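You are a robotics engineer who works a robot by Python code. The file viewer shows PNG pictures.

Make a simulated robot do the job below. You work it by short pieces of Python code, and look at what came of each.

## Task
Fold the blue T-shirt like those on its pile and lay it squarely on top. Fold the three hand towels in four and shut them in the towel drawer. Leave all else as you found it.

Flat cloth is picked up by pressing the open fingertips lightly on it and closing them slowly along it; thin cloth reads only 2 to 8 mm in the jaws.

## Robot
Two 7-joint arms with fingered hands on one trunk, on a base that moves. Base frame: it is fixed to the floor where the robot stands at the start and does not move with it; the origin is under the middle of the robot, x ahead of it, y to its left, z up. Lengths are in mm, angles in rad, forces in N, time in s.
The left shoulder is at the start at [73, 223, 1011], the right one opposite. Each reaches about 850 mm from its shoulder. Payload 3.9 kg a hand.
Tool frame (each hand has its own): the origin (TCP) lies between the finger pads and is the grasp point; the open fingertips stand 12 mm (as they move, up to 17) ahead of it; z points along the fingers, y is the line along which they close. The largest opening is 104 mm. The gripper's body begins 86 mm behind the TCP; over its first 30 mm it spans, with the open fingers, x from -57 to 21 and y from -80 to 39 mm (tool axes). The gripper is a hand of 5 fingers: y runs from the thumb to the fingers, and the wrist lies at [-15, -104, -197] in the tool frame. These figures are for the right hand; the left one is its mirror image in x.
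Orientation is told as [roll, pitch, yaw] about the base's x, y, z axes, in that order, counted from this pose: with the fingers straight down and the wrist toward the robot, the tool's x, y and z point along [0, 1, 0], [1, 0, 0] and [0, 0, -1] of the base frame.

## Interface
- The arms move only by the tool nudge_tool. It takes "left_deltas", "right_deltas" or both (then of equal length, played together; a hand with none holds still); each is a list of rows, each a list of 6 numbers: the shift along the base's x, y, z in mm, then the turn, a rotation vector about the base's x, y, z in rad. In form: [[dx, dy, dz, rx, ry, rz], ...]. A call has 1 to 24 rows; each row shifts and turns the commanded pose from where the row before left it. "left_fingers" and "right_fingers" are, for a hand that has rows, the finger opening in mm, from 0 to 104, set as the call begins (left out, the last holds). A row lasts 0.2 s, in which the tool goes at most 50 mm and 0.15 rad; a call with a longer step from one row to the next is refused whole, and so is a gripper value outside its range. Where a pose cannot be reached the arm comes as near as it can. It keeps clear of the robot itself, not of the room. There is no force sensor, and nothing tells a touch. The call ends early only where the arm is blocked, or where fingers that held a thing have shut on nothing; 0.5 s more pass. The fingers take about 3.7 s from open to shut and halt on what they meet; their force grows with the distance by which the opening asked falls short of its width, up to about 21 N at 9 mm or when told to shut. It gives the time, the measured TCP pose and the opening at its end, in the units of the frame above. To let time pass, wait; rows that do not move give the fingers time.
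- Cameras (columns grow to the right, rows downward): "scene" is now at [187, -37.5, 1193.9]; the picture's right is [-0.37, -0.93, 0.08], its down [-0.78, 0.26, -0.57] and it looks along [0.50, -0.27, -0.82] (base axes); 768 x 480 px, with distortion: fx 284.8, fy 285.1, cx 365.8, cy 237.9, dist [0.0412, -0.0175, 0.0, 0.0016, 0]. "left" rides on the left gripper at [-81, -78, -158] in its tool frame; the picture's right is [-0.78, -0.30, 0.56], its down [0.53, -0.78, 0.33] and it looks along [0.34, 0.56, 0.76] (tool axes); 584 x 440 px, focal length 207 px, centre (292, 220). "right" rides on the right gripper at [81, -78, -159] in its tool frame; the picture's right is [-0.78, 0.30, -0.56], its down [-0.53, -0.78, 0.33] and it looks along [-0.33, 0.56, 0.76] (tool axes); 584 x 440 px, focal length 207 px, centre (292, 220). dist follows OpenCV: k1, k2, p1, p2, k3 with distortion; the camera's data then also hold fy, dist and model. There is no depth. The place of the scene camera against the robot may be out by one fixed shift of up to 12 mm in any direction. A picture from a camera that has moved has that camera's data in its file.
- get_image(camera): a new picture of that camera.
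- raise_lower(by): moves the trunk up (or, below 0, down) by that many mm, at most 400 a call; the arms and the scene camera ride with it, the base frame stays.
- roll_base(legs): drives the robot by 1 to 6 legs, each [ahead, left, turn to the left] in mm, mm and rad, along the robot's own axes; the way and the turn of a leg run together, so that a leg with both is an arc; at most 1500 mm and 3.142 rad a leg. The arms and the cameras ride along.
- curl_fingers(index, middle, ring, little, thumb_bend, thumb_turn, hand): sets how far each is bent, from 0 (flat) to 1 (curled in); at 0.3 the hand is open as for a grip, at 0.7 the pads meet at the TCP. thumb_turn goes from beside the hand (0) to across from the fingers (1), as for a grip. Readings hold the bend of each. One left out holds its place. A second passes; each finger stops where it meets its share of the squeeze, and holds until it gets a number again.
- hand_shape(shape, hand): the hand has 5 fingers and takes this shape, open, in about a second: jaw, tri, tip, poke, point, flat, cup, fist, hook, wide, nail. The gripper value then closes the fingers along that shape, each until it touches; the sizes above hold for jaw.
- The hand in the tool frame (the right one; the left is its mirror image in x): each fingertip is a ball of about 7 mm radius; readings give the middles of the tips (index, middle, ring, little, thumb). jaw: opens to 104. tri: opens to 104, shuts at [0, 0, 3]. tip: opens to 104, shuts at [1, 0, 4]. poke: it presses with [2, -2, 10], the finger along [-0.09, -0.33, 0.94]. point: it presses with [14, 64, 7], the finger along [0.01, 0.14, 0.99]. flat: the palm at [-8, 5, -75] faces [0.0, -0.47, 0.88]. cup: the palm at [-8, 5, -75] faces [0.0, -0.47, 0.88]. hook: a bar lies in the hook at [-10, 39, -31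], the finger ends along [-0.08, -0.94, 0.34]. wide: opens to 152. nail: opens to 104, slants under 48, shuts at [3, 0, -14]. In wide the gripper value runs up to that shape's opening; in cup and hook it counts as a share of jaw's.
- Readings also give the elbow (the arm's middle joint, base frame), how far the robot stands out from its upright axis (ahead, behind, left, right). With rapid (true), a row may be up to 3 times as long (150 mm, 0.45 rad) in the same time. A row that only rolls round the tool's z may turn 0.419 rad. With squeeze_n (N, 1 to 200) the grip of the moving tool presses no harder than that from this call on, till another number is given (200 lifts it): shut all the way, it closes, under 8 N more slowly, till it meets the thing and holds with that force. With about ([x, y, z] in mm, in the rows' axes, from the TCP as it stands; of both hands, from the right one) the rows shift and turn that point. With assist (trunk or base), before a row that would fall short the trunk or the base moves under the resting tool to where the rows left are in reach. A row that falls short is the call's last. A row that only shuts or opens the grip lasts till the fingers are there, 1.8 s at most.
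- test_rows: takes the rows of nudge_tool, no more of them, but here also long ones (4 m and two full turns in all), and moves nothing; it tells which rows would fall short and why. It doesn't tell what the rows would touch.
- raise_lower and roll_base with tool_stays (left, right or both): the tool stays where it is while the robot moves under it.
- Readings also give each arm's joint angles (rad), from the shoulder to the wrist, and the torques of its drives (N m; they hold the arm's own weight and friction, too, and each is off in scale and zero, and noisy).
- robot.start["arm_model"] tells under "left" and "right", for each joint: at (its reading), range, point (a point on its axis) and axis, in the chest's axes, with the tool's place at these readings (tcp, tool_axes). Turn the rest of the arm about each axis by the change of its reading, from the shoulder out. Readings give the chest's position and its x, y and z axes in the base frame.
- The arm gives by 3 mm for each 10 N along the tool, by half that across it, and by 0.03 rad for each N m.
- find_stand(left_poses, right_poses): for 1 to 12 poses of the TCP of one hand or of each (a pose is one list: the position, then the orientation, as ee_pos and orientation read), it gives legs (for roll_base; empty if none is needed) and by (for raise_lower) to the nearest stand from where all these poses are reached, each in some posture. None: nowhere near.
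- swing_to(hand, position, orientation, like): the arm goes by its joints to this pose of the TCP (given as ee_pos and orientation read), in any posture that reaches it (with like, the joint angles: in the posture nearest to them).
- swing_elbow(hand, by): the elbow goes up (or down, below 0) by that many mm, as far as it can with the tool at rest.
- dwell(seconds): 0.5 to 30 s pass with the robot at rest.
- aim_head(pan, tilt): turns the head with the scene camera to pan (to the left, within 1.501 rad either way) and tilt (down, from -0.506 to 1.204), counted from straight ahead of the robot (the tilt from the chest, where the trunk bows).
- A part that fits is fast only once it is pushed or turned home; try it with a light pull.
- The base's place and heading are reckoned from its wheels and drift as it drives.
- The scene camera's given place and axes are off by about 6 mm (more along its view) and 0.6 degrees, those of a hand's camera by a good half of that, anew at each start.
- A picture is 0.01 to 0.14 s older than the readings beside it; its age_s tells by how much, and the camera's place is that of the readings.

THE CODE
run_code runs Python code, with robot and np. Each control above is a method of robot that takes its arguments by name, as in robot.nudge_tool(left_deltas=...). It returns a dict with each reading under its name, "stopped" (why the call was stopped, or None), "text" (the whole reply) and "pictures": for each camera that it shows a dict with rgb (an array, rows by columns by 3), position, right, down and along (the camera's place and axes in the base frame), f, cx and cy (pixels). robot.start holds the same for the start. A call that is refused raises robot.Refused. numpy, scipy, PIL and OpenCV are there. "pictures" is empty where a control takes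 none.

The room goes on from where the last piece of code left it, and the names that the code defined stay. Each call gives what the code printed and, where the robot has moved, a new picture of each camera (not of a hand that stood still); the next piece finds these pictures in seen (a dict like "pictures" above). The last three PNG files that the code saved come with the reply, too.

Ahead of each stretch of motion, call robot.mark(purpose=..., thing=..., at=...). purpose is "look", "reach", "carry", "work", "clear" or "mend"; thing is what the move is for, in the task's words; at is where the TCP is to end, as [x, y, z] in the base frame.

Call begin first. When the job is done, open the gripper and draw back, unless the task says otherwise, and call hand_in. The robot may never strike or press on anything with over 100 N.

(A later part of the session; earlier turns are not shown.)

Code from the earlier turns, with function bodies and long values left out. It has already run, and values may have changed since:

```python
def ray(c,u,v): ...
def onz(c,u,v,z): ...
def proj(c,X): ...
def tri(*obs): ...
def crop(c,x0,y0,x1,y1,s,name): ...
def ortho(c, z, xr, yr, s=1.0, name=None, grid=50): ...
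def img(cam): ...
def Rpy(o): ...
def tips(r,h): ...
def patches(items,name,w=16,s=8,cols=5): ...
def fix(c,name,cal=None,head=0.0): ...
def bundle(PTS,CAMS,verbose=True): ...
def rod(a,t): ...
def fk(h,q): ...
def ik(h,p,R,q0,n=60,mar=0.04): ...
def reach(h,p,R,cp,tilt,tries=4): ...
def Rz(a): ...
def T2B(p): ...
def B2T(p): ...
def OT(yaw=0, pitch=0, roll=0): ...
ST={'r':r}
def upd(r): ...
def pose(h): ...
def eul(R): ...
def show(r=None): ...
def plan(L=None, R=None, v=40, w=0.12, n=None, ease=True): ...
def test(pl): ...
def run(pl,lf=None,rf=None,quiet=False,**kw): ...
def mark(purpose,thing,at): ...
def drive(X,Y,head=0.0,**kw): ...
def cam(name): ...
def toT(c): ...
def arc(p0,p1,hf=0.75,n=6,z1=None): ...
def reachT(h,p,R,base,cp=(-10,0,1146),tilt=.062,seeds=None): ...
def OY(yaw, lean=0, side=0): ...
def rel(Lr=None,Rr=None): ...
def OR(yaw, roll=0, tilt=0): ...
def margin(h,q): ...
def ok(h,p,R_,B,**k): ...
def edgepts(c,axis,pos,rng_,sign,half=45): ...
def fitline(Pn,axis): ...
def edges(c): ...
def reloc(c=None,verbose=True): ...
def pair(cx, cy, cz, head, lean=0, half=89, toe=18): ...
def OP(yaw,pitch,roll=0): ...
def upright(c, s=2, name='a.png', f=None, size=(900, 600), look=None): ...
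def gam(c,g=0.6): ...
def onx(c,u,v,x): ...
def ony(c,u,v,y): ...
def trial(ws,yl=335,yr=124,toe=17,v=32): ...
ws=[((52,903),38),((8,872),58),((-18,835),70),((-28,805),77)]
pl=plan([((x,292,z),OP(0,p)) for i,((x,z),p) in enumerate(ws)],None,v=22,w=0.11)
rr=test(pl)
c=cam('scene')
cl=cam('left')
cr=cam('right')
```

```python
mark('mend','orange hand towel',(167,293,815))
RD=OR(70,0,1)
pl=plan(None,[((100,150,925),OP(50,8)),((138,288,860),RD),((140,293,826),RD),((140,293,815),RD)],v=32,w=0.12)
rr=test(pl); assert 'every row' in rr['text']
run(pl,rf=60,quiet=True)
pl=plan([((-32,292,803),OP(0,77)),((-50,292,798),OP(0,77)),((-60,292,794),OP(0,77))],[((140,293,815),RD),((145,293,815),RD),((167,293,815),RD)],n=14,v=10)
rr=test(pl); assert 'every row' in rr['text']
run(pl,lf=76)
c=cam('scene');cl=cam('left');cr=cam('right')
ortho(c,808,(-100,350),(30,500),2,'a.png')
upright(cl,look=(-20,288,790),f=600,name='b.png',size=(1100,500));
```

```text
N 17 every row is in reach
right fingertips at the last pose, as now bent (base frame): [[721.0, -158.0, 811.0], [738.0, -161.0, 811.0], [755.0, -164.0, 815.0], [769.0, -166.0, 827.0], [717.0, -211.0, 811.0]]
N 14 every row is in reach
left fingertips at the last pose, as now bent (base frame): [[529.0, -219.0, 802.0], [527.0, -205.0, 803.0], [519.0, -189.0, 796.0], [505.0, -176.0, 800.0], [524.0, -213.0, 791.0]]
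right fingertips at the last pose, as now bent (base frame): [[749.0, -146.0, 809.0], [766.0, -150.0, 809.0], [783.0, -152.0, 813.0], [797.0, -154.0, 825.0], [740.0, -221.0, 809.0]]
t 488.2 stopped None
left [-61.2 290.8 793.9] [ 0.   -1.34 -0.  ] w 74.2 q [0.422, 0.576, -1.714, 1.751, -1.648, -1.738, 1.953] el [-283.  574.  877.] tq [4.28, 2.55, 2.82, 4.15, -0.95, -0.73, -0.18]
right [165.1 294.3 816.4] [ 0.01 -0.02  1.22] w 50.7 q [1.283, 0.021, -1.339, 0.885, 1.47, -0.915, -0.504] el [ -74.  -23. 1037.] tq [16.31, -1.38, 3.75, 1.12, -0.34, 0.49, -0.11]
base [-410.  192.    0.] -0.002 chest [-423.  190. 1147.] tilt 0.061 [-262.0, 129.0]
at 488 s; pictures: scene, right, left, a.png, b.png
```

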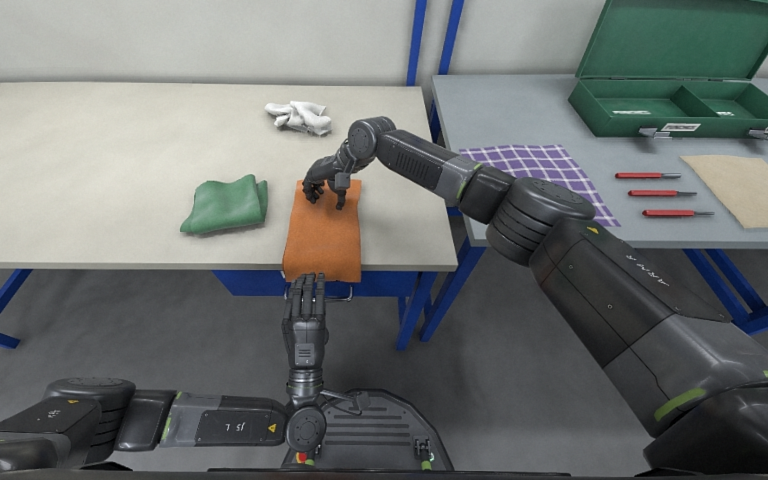

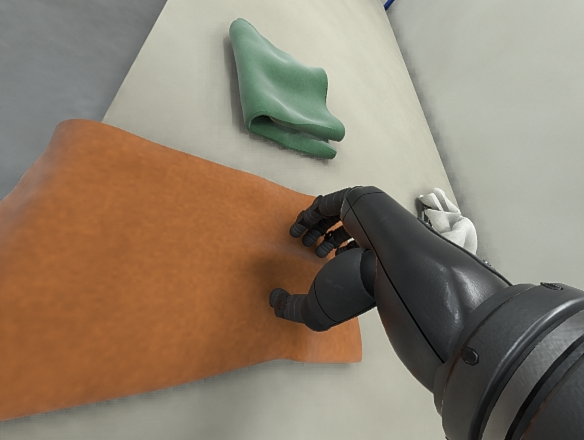

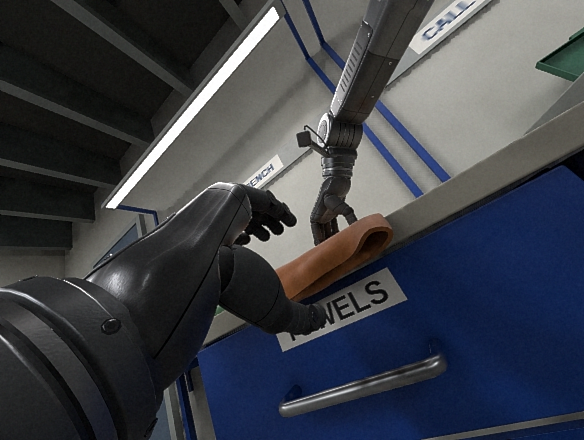

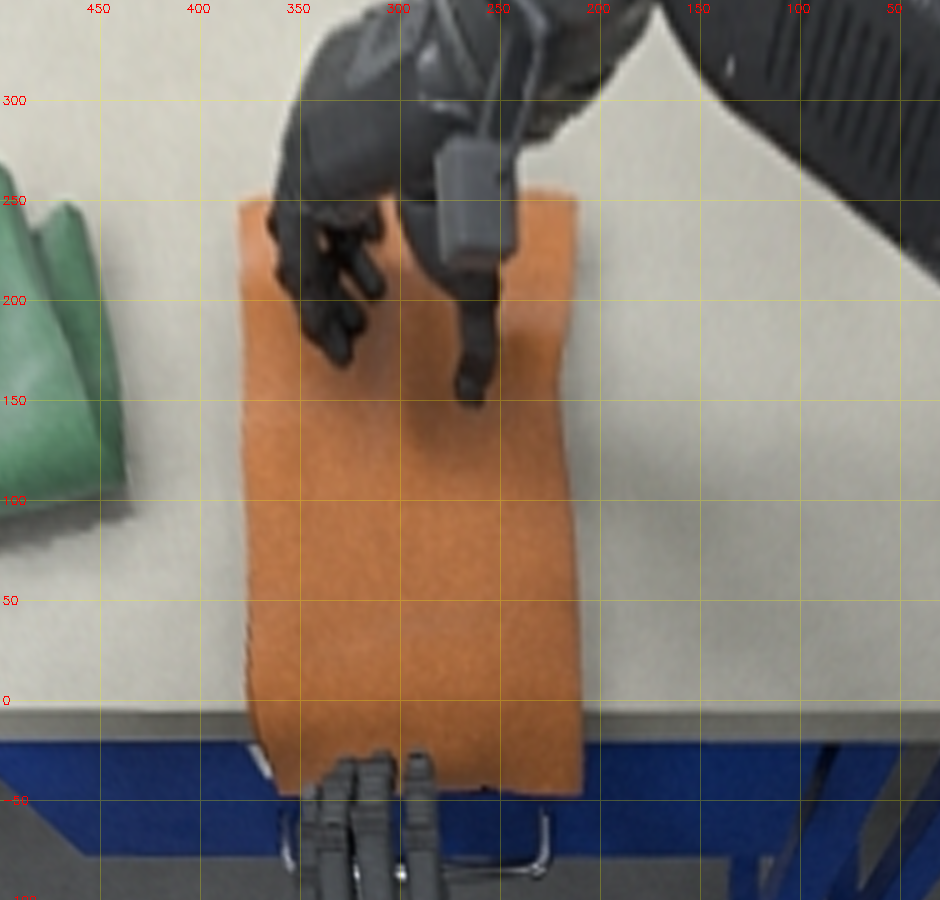

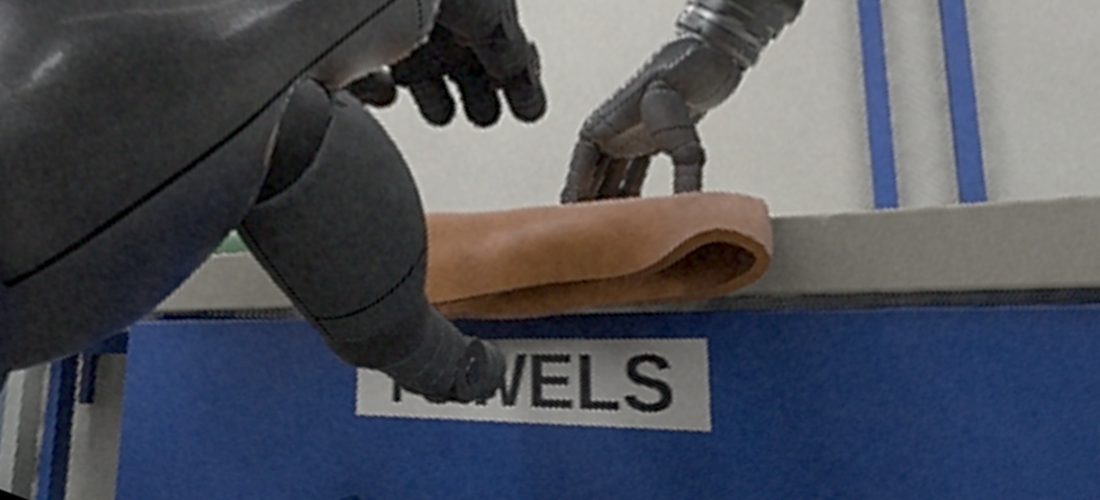

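```python
mark('reach','orange hand towel',(-12,292,797))
pl=plan([((-30,292,788),OP(0,77)),((1,292,789),OP(0,77))],[((172,293,815),RD),((173,293,815),RD)],v=13); run(pl,quiet=True)
run(rel([[-1,0,0.3]]*7+[[-2,0,1.3]]*3+[[0,0,0.5]]*4,None),lf=0,quiet=True)
mark('work','orange hand towel',(-2,292,838))
pl=plan([((-11,292,805),OP(0,76)),((-8,292,820),OP(0,73)),((-2,292,838),OP(0,69))],[((171,290,850),RD),((125,160,925),OP(50,8)),((50,-60,950),OP(25,15))],v=34,w=0.12)
rr=test(pl); assert 'every row' in rr['text']
run(pl)
c=cam('scene');cl=cam('left');cr=cam('right')
upright(cl,look=(0,288,820),f=600,name='b.png',size=(1100,500));
```

```text
N 15 every row is in reach
left fingertips at the last pose, as now bent (base frame): [[591.0, -211.0, 848.0], [589.0, -194.0, 847.0], [581.0, -178.0, 844.0], [578.0, -163.0, 880.0], [580.0, -207.0, 825.0]]
right fingertips at the last pose, as now bent (base frame): [[710.0, -528.0, 950.0], [718.0, -543.0, 950.0], [722.0, -560.0, 952.0], [730.0, -573.0, 964.0], [660.0, -567.0, 935.0]]
t 497.5 stopped None
left [ -1.  292.1 835.6] [-0.02 -1.2   0.02] w 0.0 q [0.536, 0.651, -1.607, 1.957, -1.393, -1.56, 1.843] el [-257.  594.  902.] tq [5.08, 2.86, 3.81, 4.48, -1.2, -0.66, -0.22]
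right [ 52.4 -63.2 944.9] [ 0.   -0.26  0.43] w 57.9 q [1.19, 1.342, -1.21, 2.19, 1.0, -0.752, 0.59] el [-298. -349. 1112.] tq [8.91, 3.05, 6.84, 1.08, -0.37, 0.87, 0.03]
base [-410.  192.    0.] -0.002 chest [-422.  189. 1147.] tilt 0.062 [-262.0, 129.0]
at 498 s; pictures: scene, right, left, b.png
```

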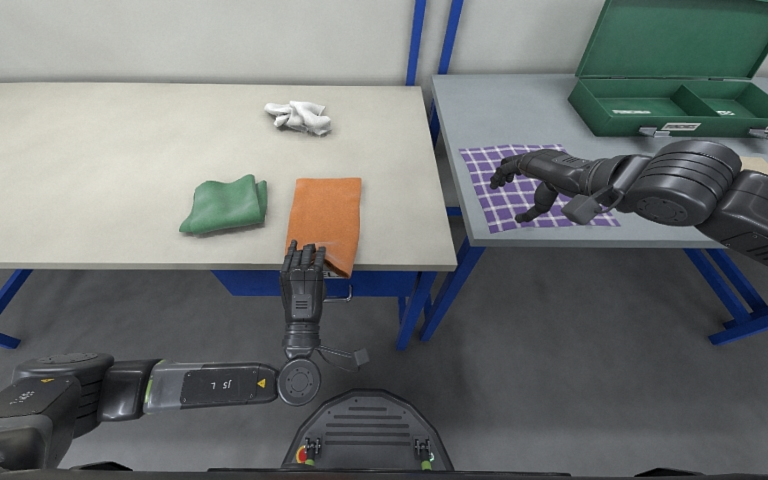

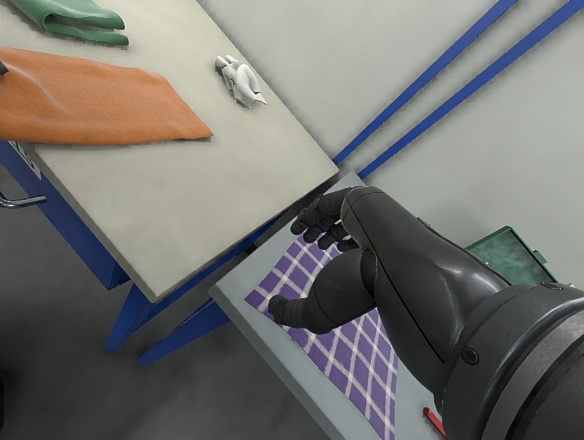

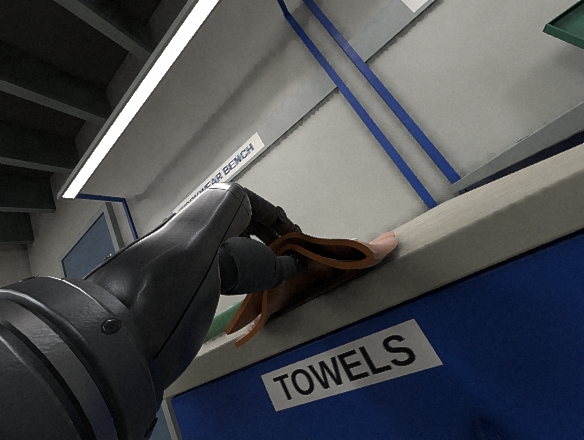

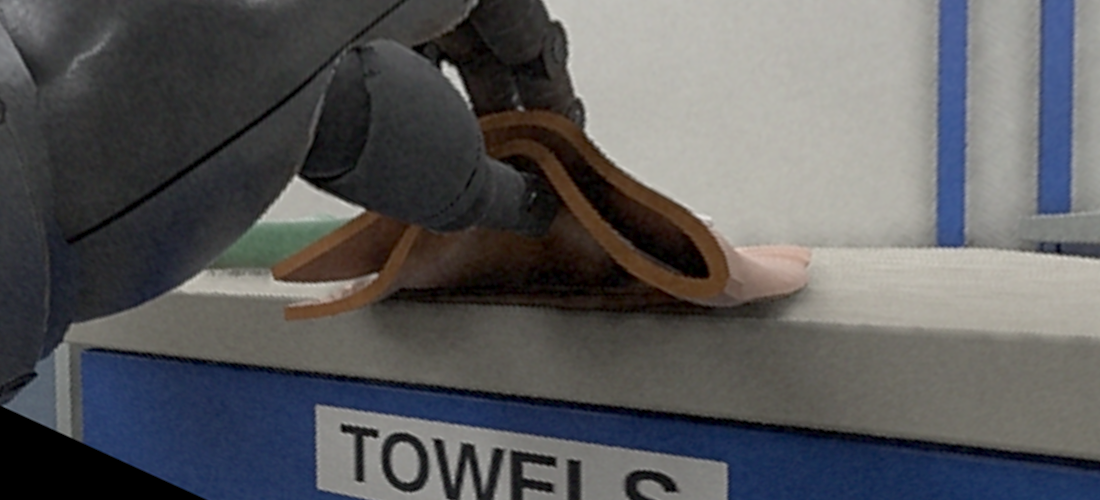

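```python
mark('work','orange hand towel',(196,297,856))
ws=[((26,868),56),((66,897),36),((112,908),8),((160,892),-16),((194,858),-30)]
pl=plan([((x,292+i,z),OP(0,p)) for i,((x,z),p) in enumerate(ws)],None,v=22,w=0.11)
rr=test(pl); assert 'every row' in rr['text']
run(pl)
c=cam('scene');cl=cam('left');cr=cam('right')
ortho(c,812,(0,350),(130,450),2.5,'a.png')
upright(cl,look=(190,290,820),f=700,name='b.png',size=(1000,700))
upright(cr,look=(170,288,830),f=1100,name='c.png',size=(1100,600));
```

```text
N 19 every row is in reach
left fingertips at the last pose, as now bent (base frame): [[783.0, -182.0, 848.0], [780.0, -162.0, 848.0], [773.0, -148.0, 859.0], [808.0, -127.0, 849.0], [769.0, -175.0, 857.0]]
t 502.5 stopped None
left [193.5 296.3 857.9] [-0.    0.52 -0.  ] w 0.0 q [1.321, 0.176, -1.021, 0.826, 0.951, -1.59, 0.527] el [ -68.  451. 1054.] tq [14.06, 0.8, 5.0, 3.19, -0.11, -0.11, -0.08]
right [ 53.4 -63.4 944.3] [ 0.   -0.26  0.43] w 57.9 q [1.192, 1.344, -1.208, 2.194, 1.0, -0.756, 0.592] el [-298. -350. 1112.] tq [9.23, 3.49, 7.19, 0.93, -0.26, 0.79, 0.01]
base [-410.  192.    0.] -0.002 chest [-420.  188. 1146.] tilt 0.064 [-262.0, 129.0]
at 503 s; pictures: scene, left, a.png, b.png, c.png
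```

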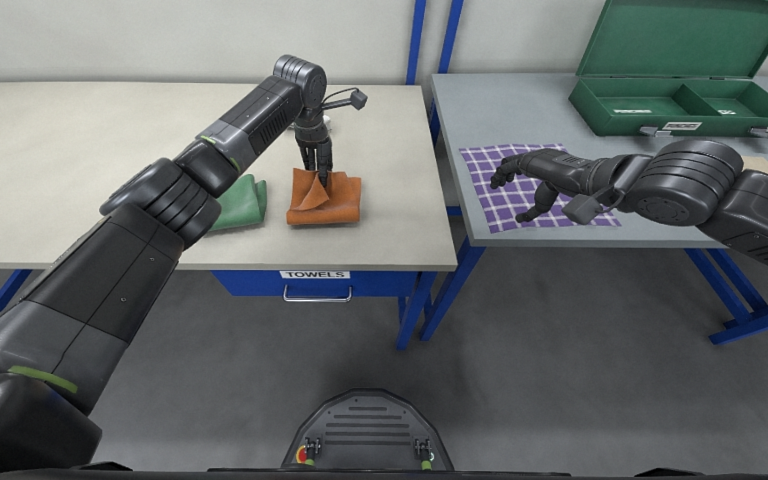

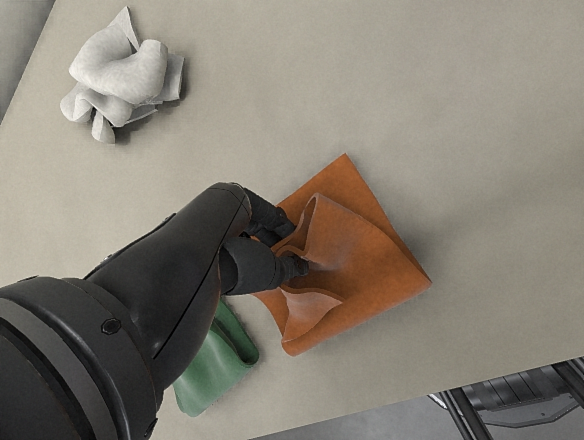

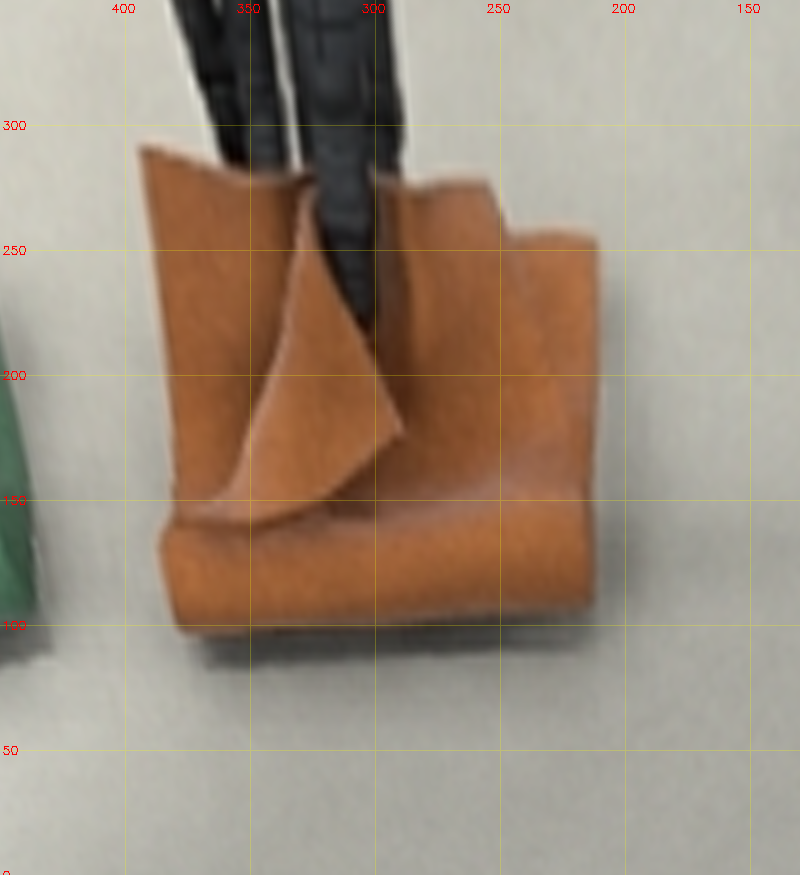

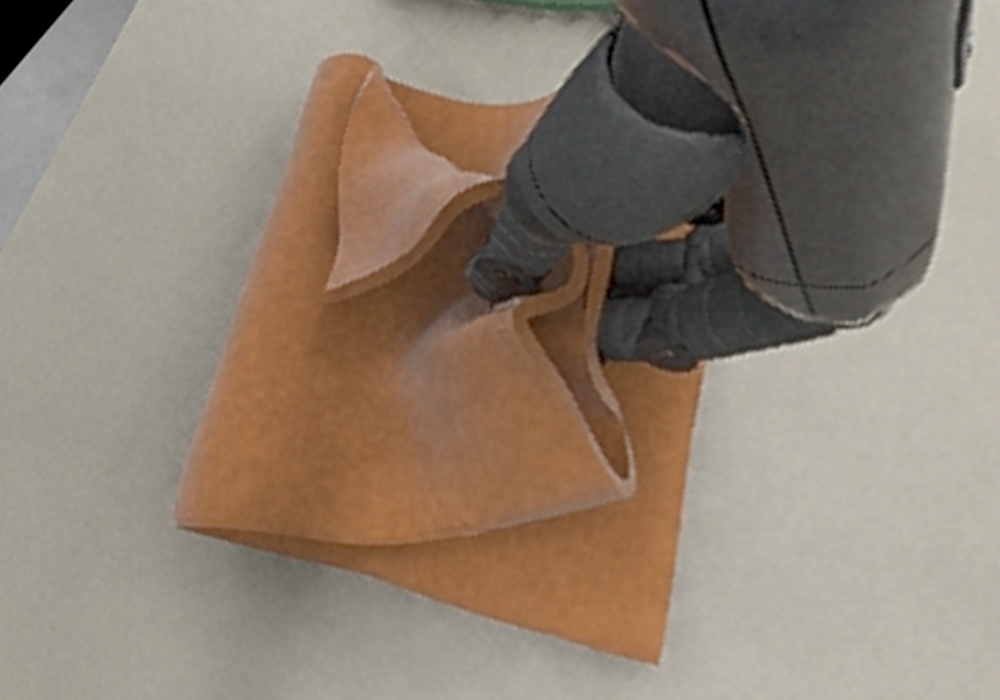

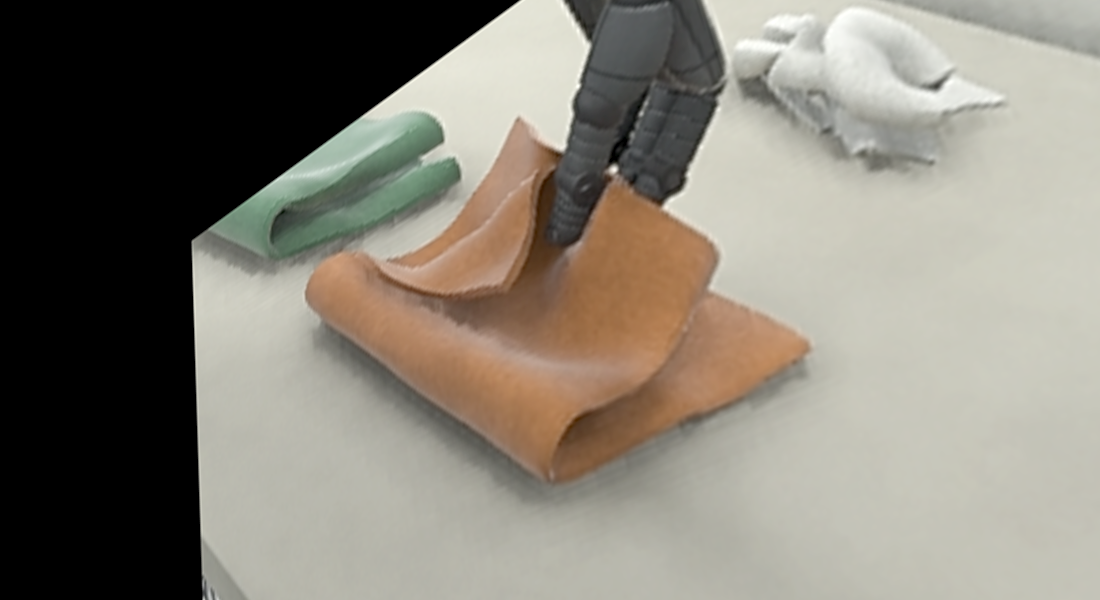

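```python
mark('work','orange hand towel',(209,295,855))
run(plan([((209,294,856),OP(0,-32))],None,v=8),quiet=True)
mark('clear','orange hand towel',(275,315,900))
run(rel([[0.5,0,0.3]]*6,None),lf=38,quiet=True)
pl=plan([((236,302,861),OP(0,-22)),((268,314,868),OP(0,-8)),((274,315,905),OP(0,2))],None,v=16)
rr=test(pl); assert 'every row' in rr['text']
run(pl)
c=cam('scene');cl=cam('left');cr=cam('right')
ortho(c,818,(0,350),(130,450),2.5,'a.png')
upright(cl,look=(190,290,820),f=700,name='b.png',size=(1000,700))
upright(cr,look=(170,288,830),f=1100,name='c.png',size=(1100,600));
```

```text
N 8 every row is in reach
left fingertips at the last pose, as now bent (base frame): [[877.0, -146.0, 902.0], [876.0, -129.0, 902.0], [873.0, -112.0, 906.0], [873.0, -98.0, 919.0], [824.0, -148.0, 902.0]]
t 507.8 stopped None
left [273.9 315.3 905. ] [ 0.   -0.04 -0.  ] w 38.2 q [1.293, 0.347, -1.075, 1.152, 0.682, -1.234, 0.716] el [ -81.  506. 1050.] tq [13.97, 0.52, 6.12, 2.78, -0.52, 0.44, -0.13]
right [ 53.3 -63.3 944.3] [ 0.   -0.26  0.43] w 57.9 q [1.189, 1.344, -1.211, 2.192, 0.997, -0.752, 0.592] el [-299. -349. 1113.] tq [9.45, 3.69, 7.23, 0.87, -0.28, 0.78, -0.02]
base [-410.  192.    0.] -0.002 chest [-421.  188. 1148.] tilt 0.063 [-262.0, 129.0]
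at 508 s; pictures: scene, left, a.png, b.png, c.png
```

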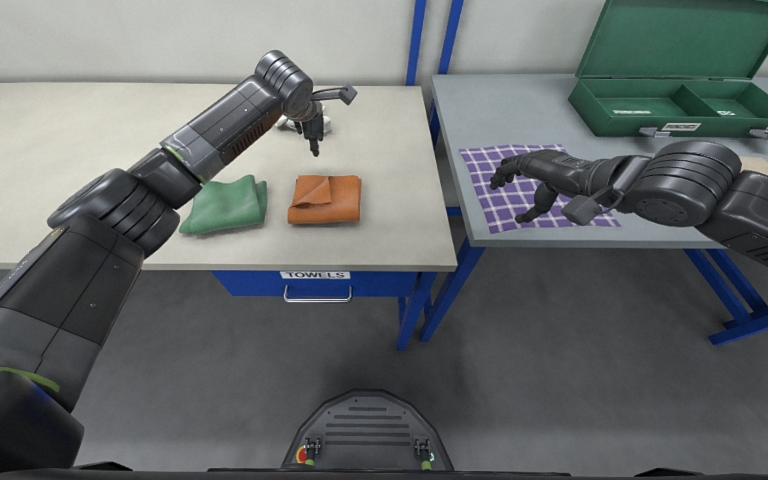

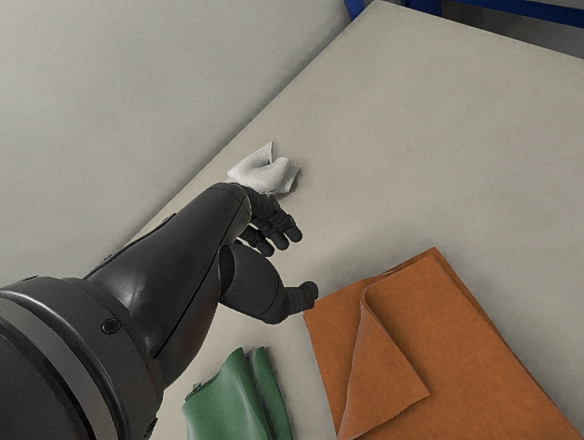

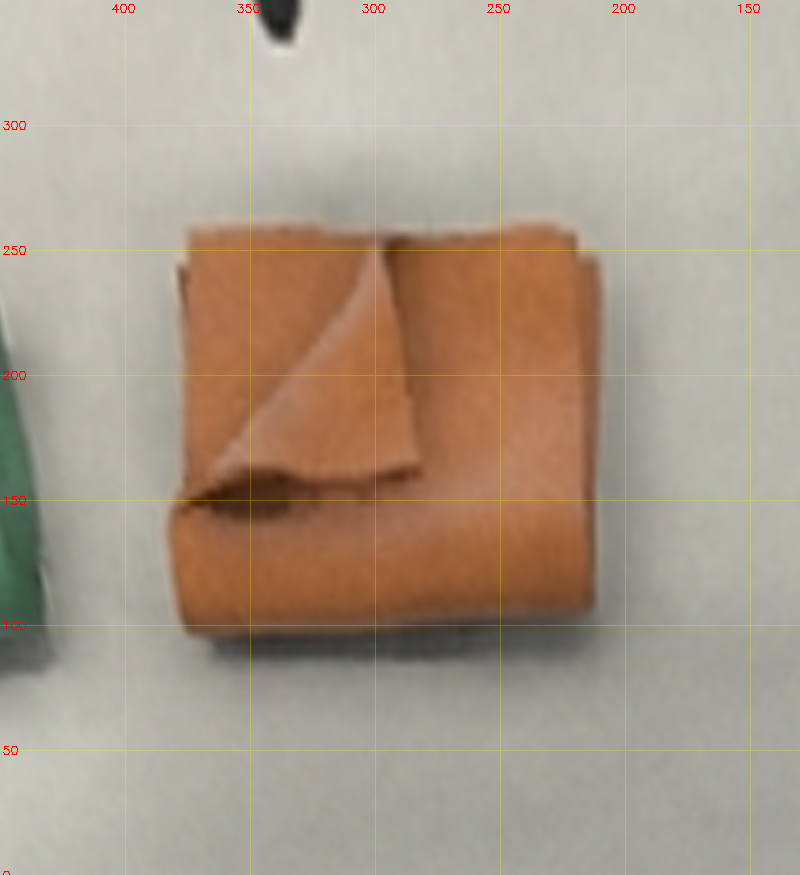

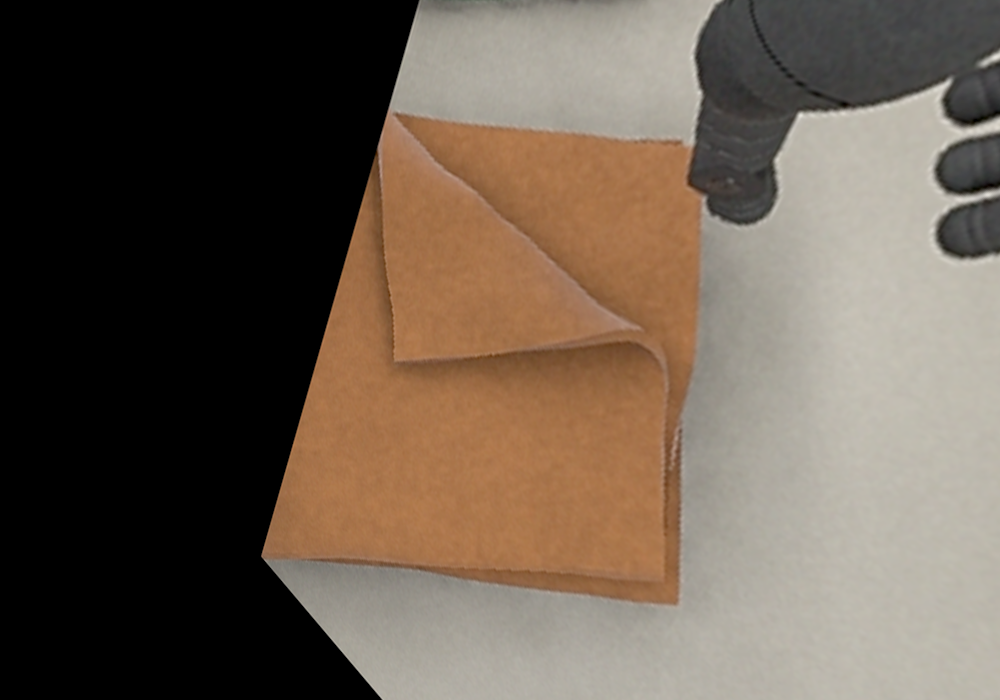

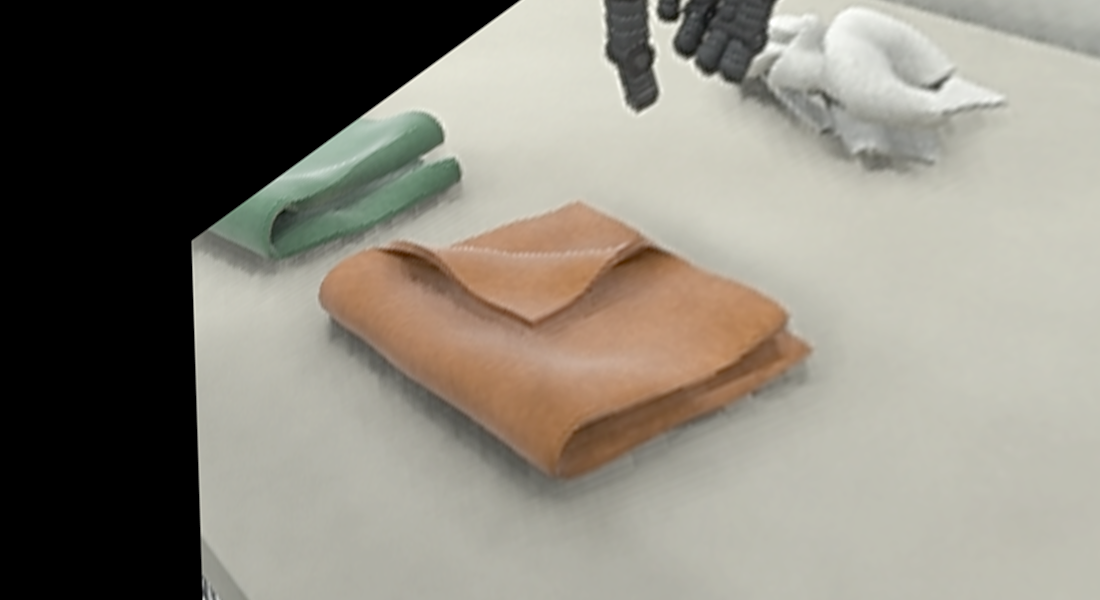

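```python
mark('reach','white hand towel',(440,540,960))
pl=plan([((230,322,960),OP(-20,12))],[((230,62,960),OP(20,12))],v=35)
rr=test(pl); assert 'every row' in rr['text']
run(pl,lf=50,rf=50,quiet=True)
drive(-200,410,0)
c=reloc();cl=cam('left');cr=cam('right')
W1={'c':c,'cl':cl,'cr':cr}
ortho(c,815,(420,690),(270,560),3.6,'a.png')
ortho(gam(cl,1.2),815,(420,690),(270,560),3.6,'b.png')
ortho(gam(cr,1.5),815,(420,690),(270,560),3.6,'c.png');
```

```text
N 8 every row is in reach
left fingertips at the last pose, as now bent (base frame): [[831.0, -155.0, 962.0], [835.0, -139.0, 962.0], [838.0, -122.0, 966.0], [840.0, -108.0, 978.0], [781.0, -139.0, 952.0]]
right fingertips at the last pose, as now bent (base frame): [[872.0, -379.0, 964.0], [880.0, -394.0, 965.0], [887.0, -408.0, 968.0], [894.0, -423.0, 980.0], [810.0, -419.0, 951.0]]
t 513.4 stopped None
left [440.7 537.8 960.6] [-0.   -0.21 -0.35] w 49.4 q [1.253, 0.597, -1.023, 1.539, 0.846, -1.103, 0.501] el [  97.  800. 1050.] tq [12.4, 2.69, 7.91, 1.97, -0.32, 0.74, -0.19]
right [437.7 278.1 960.9] [-0.   -0.21  0.34] w 50.5 q [1.398, 0.628, -1.248, 1.529, 0.927, -1.0, 0.593] el [  92.    8. 1087.] tq [17.96, 0.54, 7.48, 1.52, -0.35, 0.81, -0.02]
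base [-198.  414.    0.] -0.011 chest [-210.  411. 1147.] tilt 0.064 [-262.0, 130.0]
edges (array([-0.003,  3.604]), 93, (np.float64(20.0), np.float64(940.0))) None (array([0.005, 2.157]), 122, (np.float64(10.0), np.float64(736.0)))
shift [3.6 1.1 0. ] 0.0026
at 513 s; pictures: scene, right, left, a.png, b.png, c.png
```

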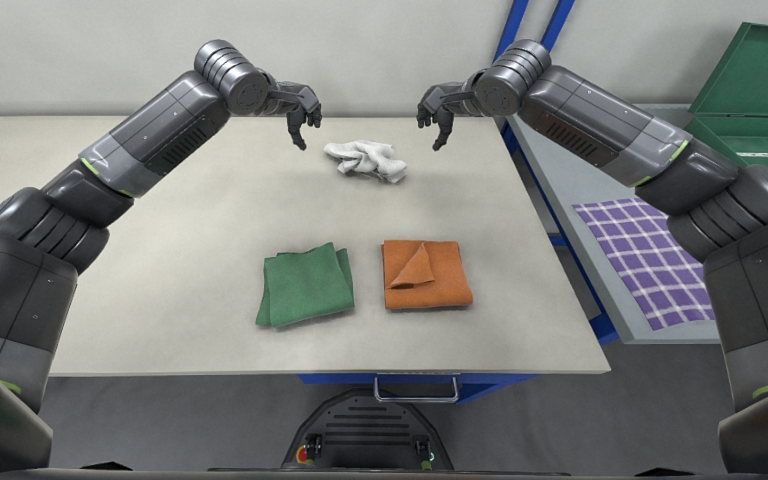

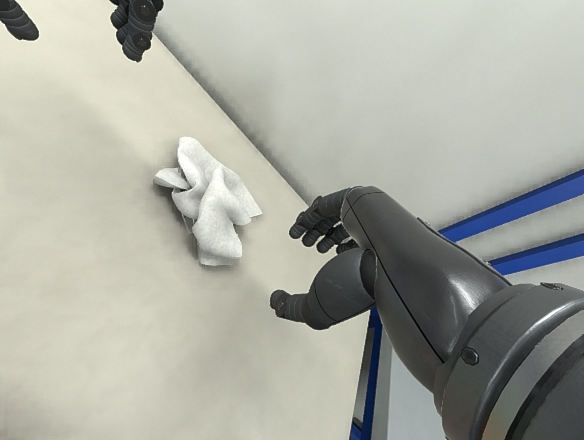

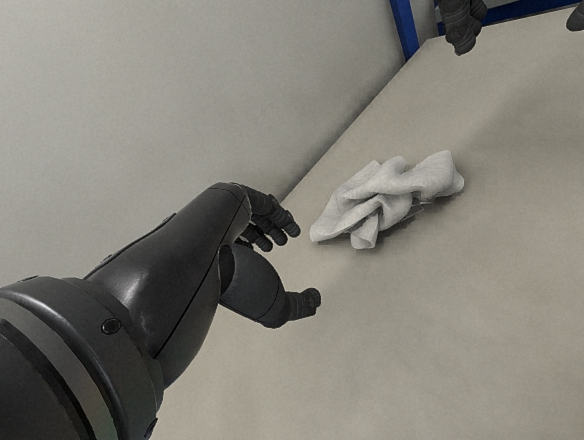

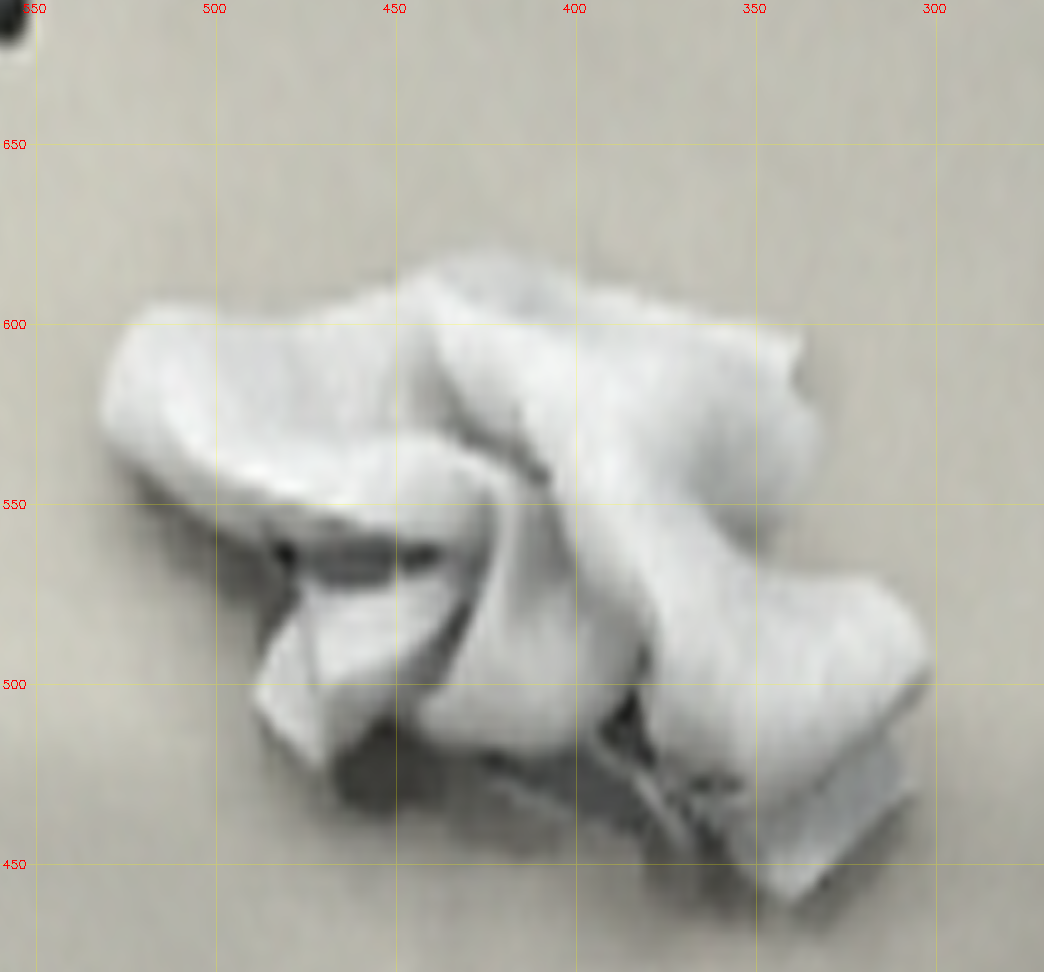

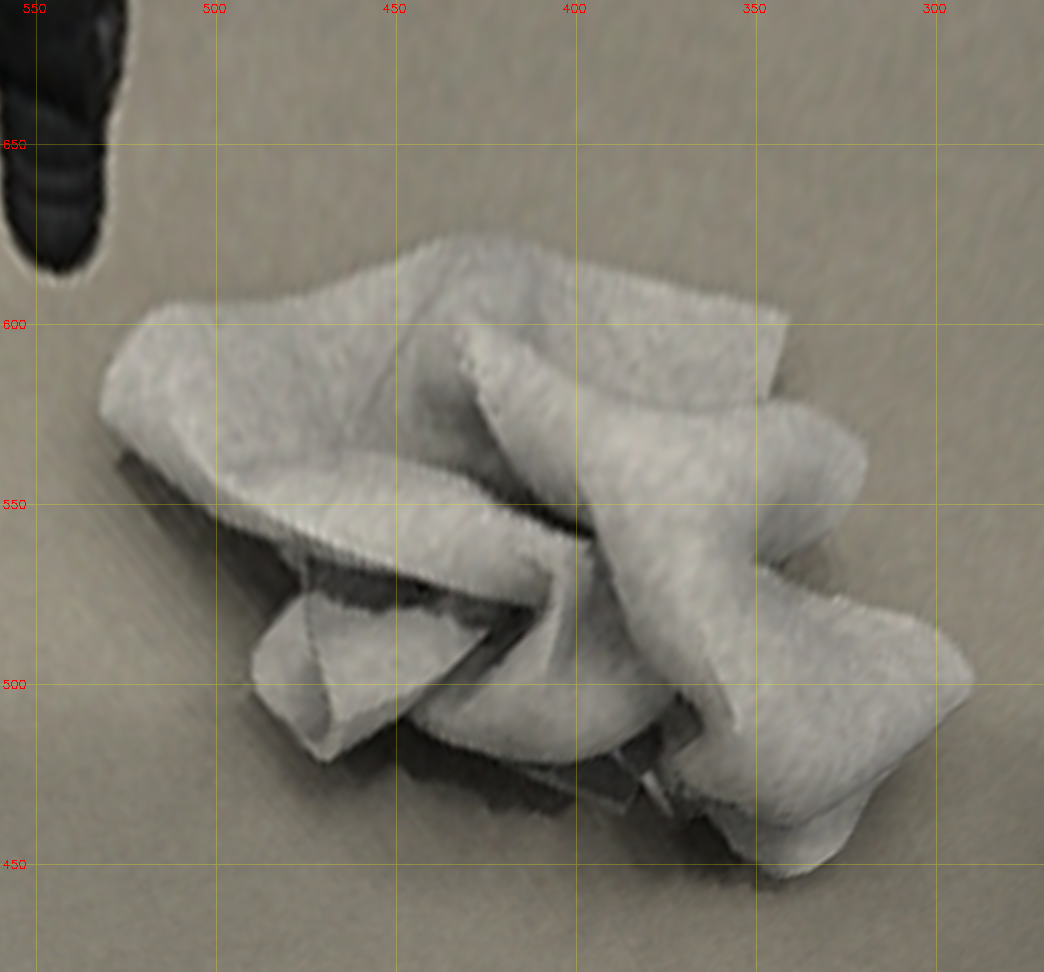

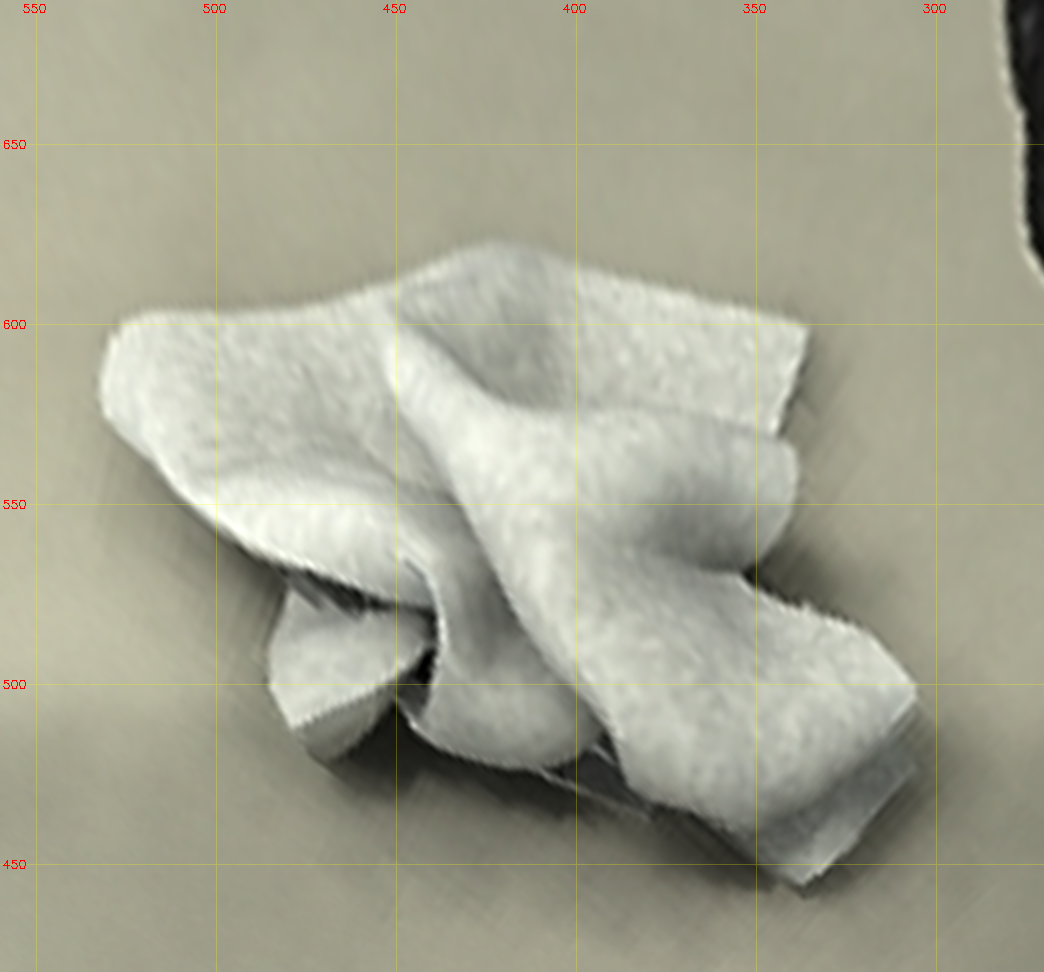

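```python
crop(gam(cl,0.9),300,140,475,260,7,'a.png');crop(gam(cr,1.4),145,128,275,275,7,'b.png')
print('W1',tri((cr,262,213),(cl,375.5,160)))
for bx in (-198,-170):
    B=(bx,414,0)
    print(bx,[(y,r,ok('right',(588,352,813),OR(y,r,2),B)) for y in (0,30,45,60) for r in (0,-20,-30)])
print({k:v for k,v in ST['r'].items() if 'stand' in k or 'out' in k})
```

```text
W1 (array([606.8, 336.1, 806.4]), [0.5, 0.5])
-198 [(0, 0, '  -  '), (0, -20, '  -  '), (0, -30, '  -  '), (30, 0, '  -  '), (30, -20, '  -  '), (30, -30, '  -  '), (45, 0, '  -  '), (45, -20, '  -  '), (45, -30, '  -  '), (60, 0, '  -  '), (60, -20, '  -  '), (60, -30, '  -  ')]
-170 [(0, 0, '  -  '), (0, -20, '  -  '), (0, -30, '  -  '), (30, 0, '  -  '), (30, -20, '  -  '), (30, -30, '  -  '), (45, 0, '  -  '), (45, -20, '  -  '), (45, -30, '0.30 '), (60, 0, '  -  '), (60, -20, '  -  '), (60, -30, '0.22 ')]
{'stands out': [700.0, 390.0, 470.0, 480.0]}
at 513 s; pictures: a.png, b.png
```

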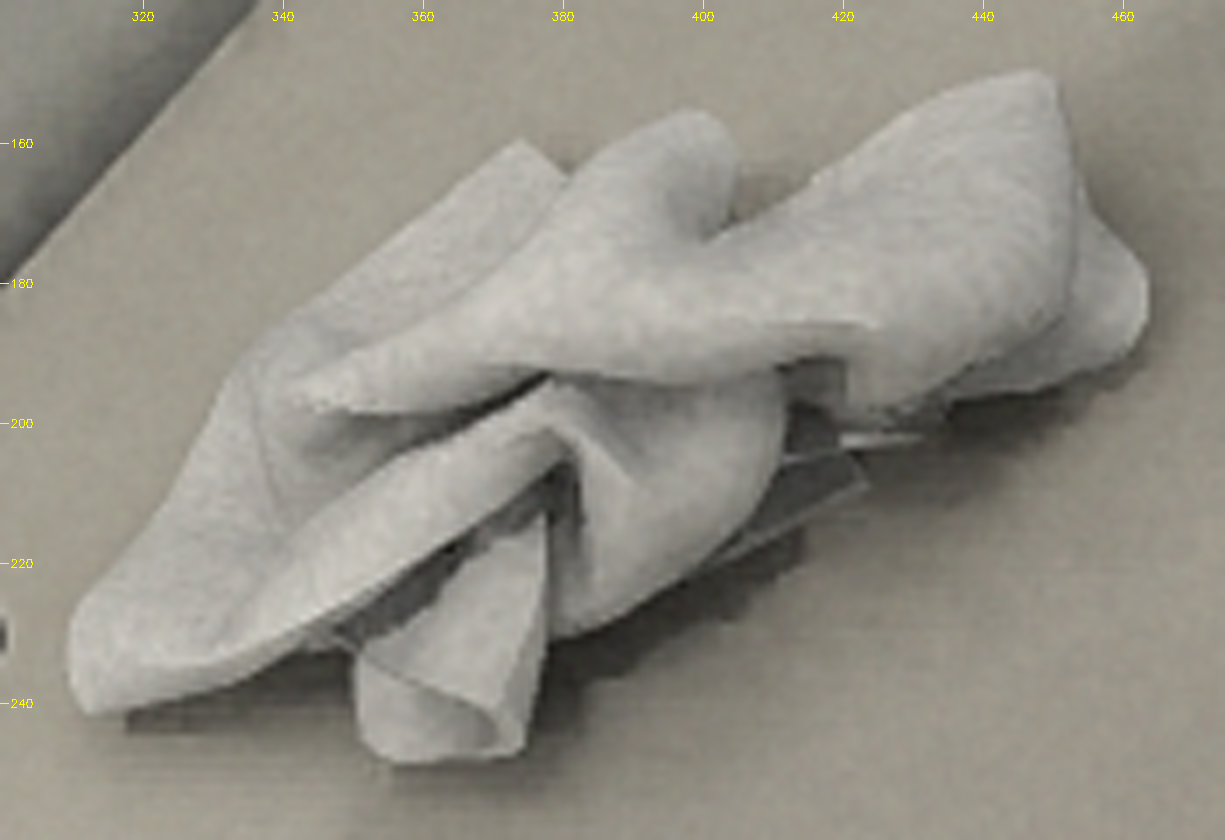

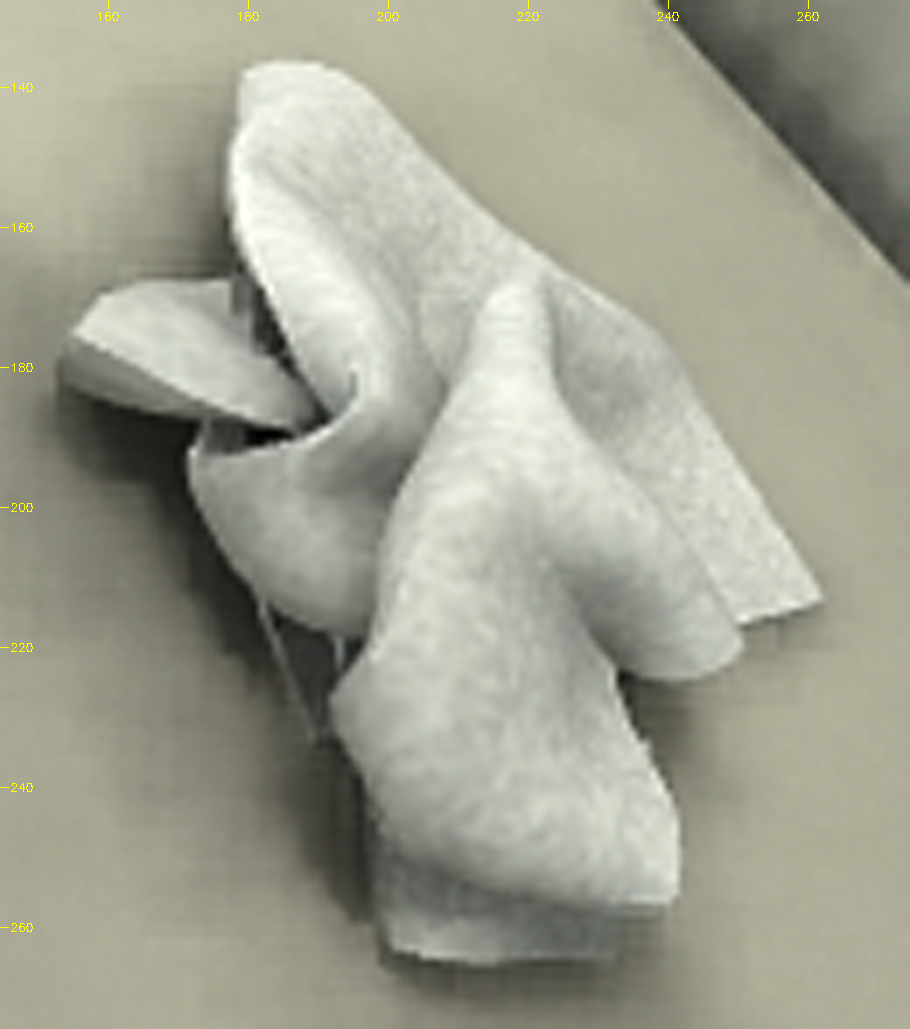

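```python
print('mouth top',tri((cl,373,243),(cr,155.5,175)))
print('flap tip',tri((cl,351,231),(cr,177,168)),tri((cl,351,231),(cr,166,167.5)))
print('inner',tri((cl,377,212),(cr,190,187)))
print('mouth bottom',onz(cl,372,248,802),onz(cl,353,247,802),onz(cl,350,234,802))
print('left end',tri((cl,311,235),(cr,184,137)))
```

```text
mouth top (array([474.5, 468.2, 833.6]), [1.7, 1.7])
flap tip (array([518.9, 473.5, 824.8]), [0.8, 0.8]) (array([502.5, 474.6, 837.5]), [6.3, 6.3])
inner (array([498.4, 430.1, 840.8]), [0.6, 0.6])
mouth bottom [486.739 471.841 802.   ] [512.317 489.825 802.   ] [534.362 476.433 802.   ]
left end (array([576.7, 524.2, 824.7]), [1.4, 1.4])
at 513 s; pictures: none, as the robot has not moved
```

```python
mark('reach','white hand towel',(492,469,818))
RA=OR(0,0,1)
pl=plan([((478,480,885),OR(-4,0,4)),((492,469,850),RA),((492,469,818),RA)],None,v=22)
rr=test(pl); assert 'every row' in rr['text']
run(pl,quiet=True)
run(rel([[0,0,0]]*9,None),lf=0,quiet=True)
mark('work','white hand towel',(400,560,890))
run(plan([((478,484,850),RA),((400,560,890),OR(-12,0,4))],None,v=22))
c=cam('scene');cl=cam('left');cr=cam('right')
crop(c,270,120,440,230,7,'a.png')
upright(gam(cl,0.9),look=(470,480,830),f=600,name='b.png',size=(1000,700))
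upright(gam(cr,1.8),look=(480,450,830),f=700,name='c.png',size=(1000,700));
```

```text
N 10 every row is in reach
left fingertips at the last pose, as now bent (base frame): [[1078.0, 41.0, 815.0], [1076.0, 58.0, 815.0], [1074.0, 75.0, 819.0], [1073.0, 89.0, 831.0], [1013.0, 37.0, 814.0]]
t 522.5 stopped None
left [397.6 561.7 883.7] [ 0.01 -0.05 -0.21] w 3.6 q [1.127, 0.634, -1.045, 1.616, 0.744, -1.222, 0.67] el [  76.  809. 1021.] tq [12.05, 2.72, 7.32, 2.8, -0.39, 0.46, -0.15]
right [435.  276.2 960.8] [-0.   -0.21  0.34] w 50.5 q [1.396, 0.627, -1.25, 1.527, 0.927, -0.998, 0.592] el [  89.    6. 1087.] tq [17.99, 0.21, 7.36, 1.44, -0.36, 0.79, 0.04]
base [-201.  413.    0.] -0.014 chest [-213.  411. 1147.] tilt 0.064 [-262.0, 130.0]
at 523 s; pictures: scene, left, a.png, b.png, c.png
```

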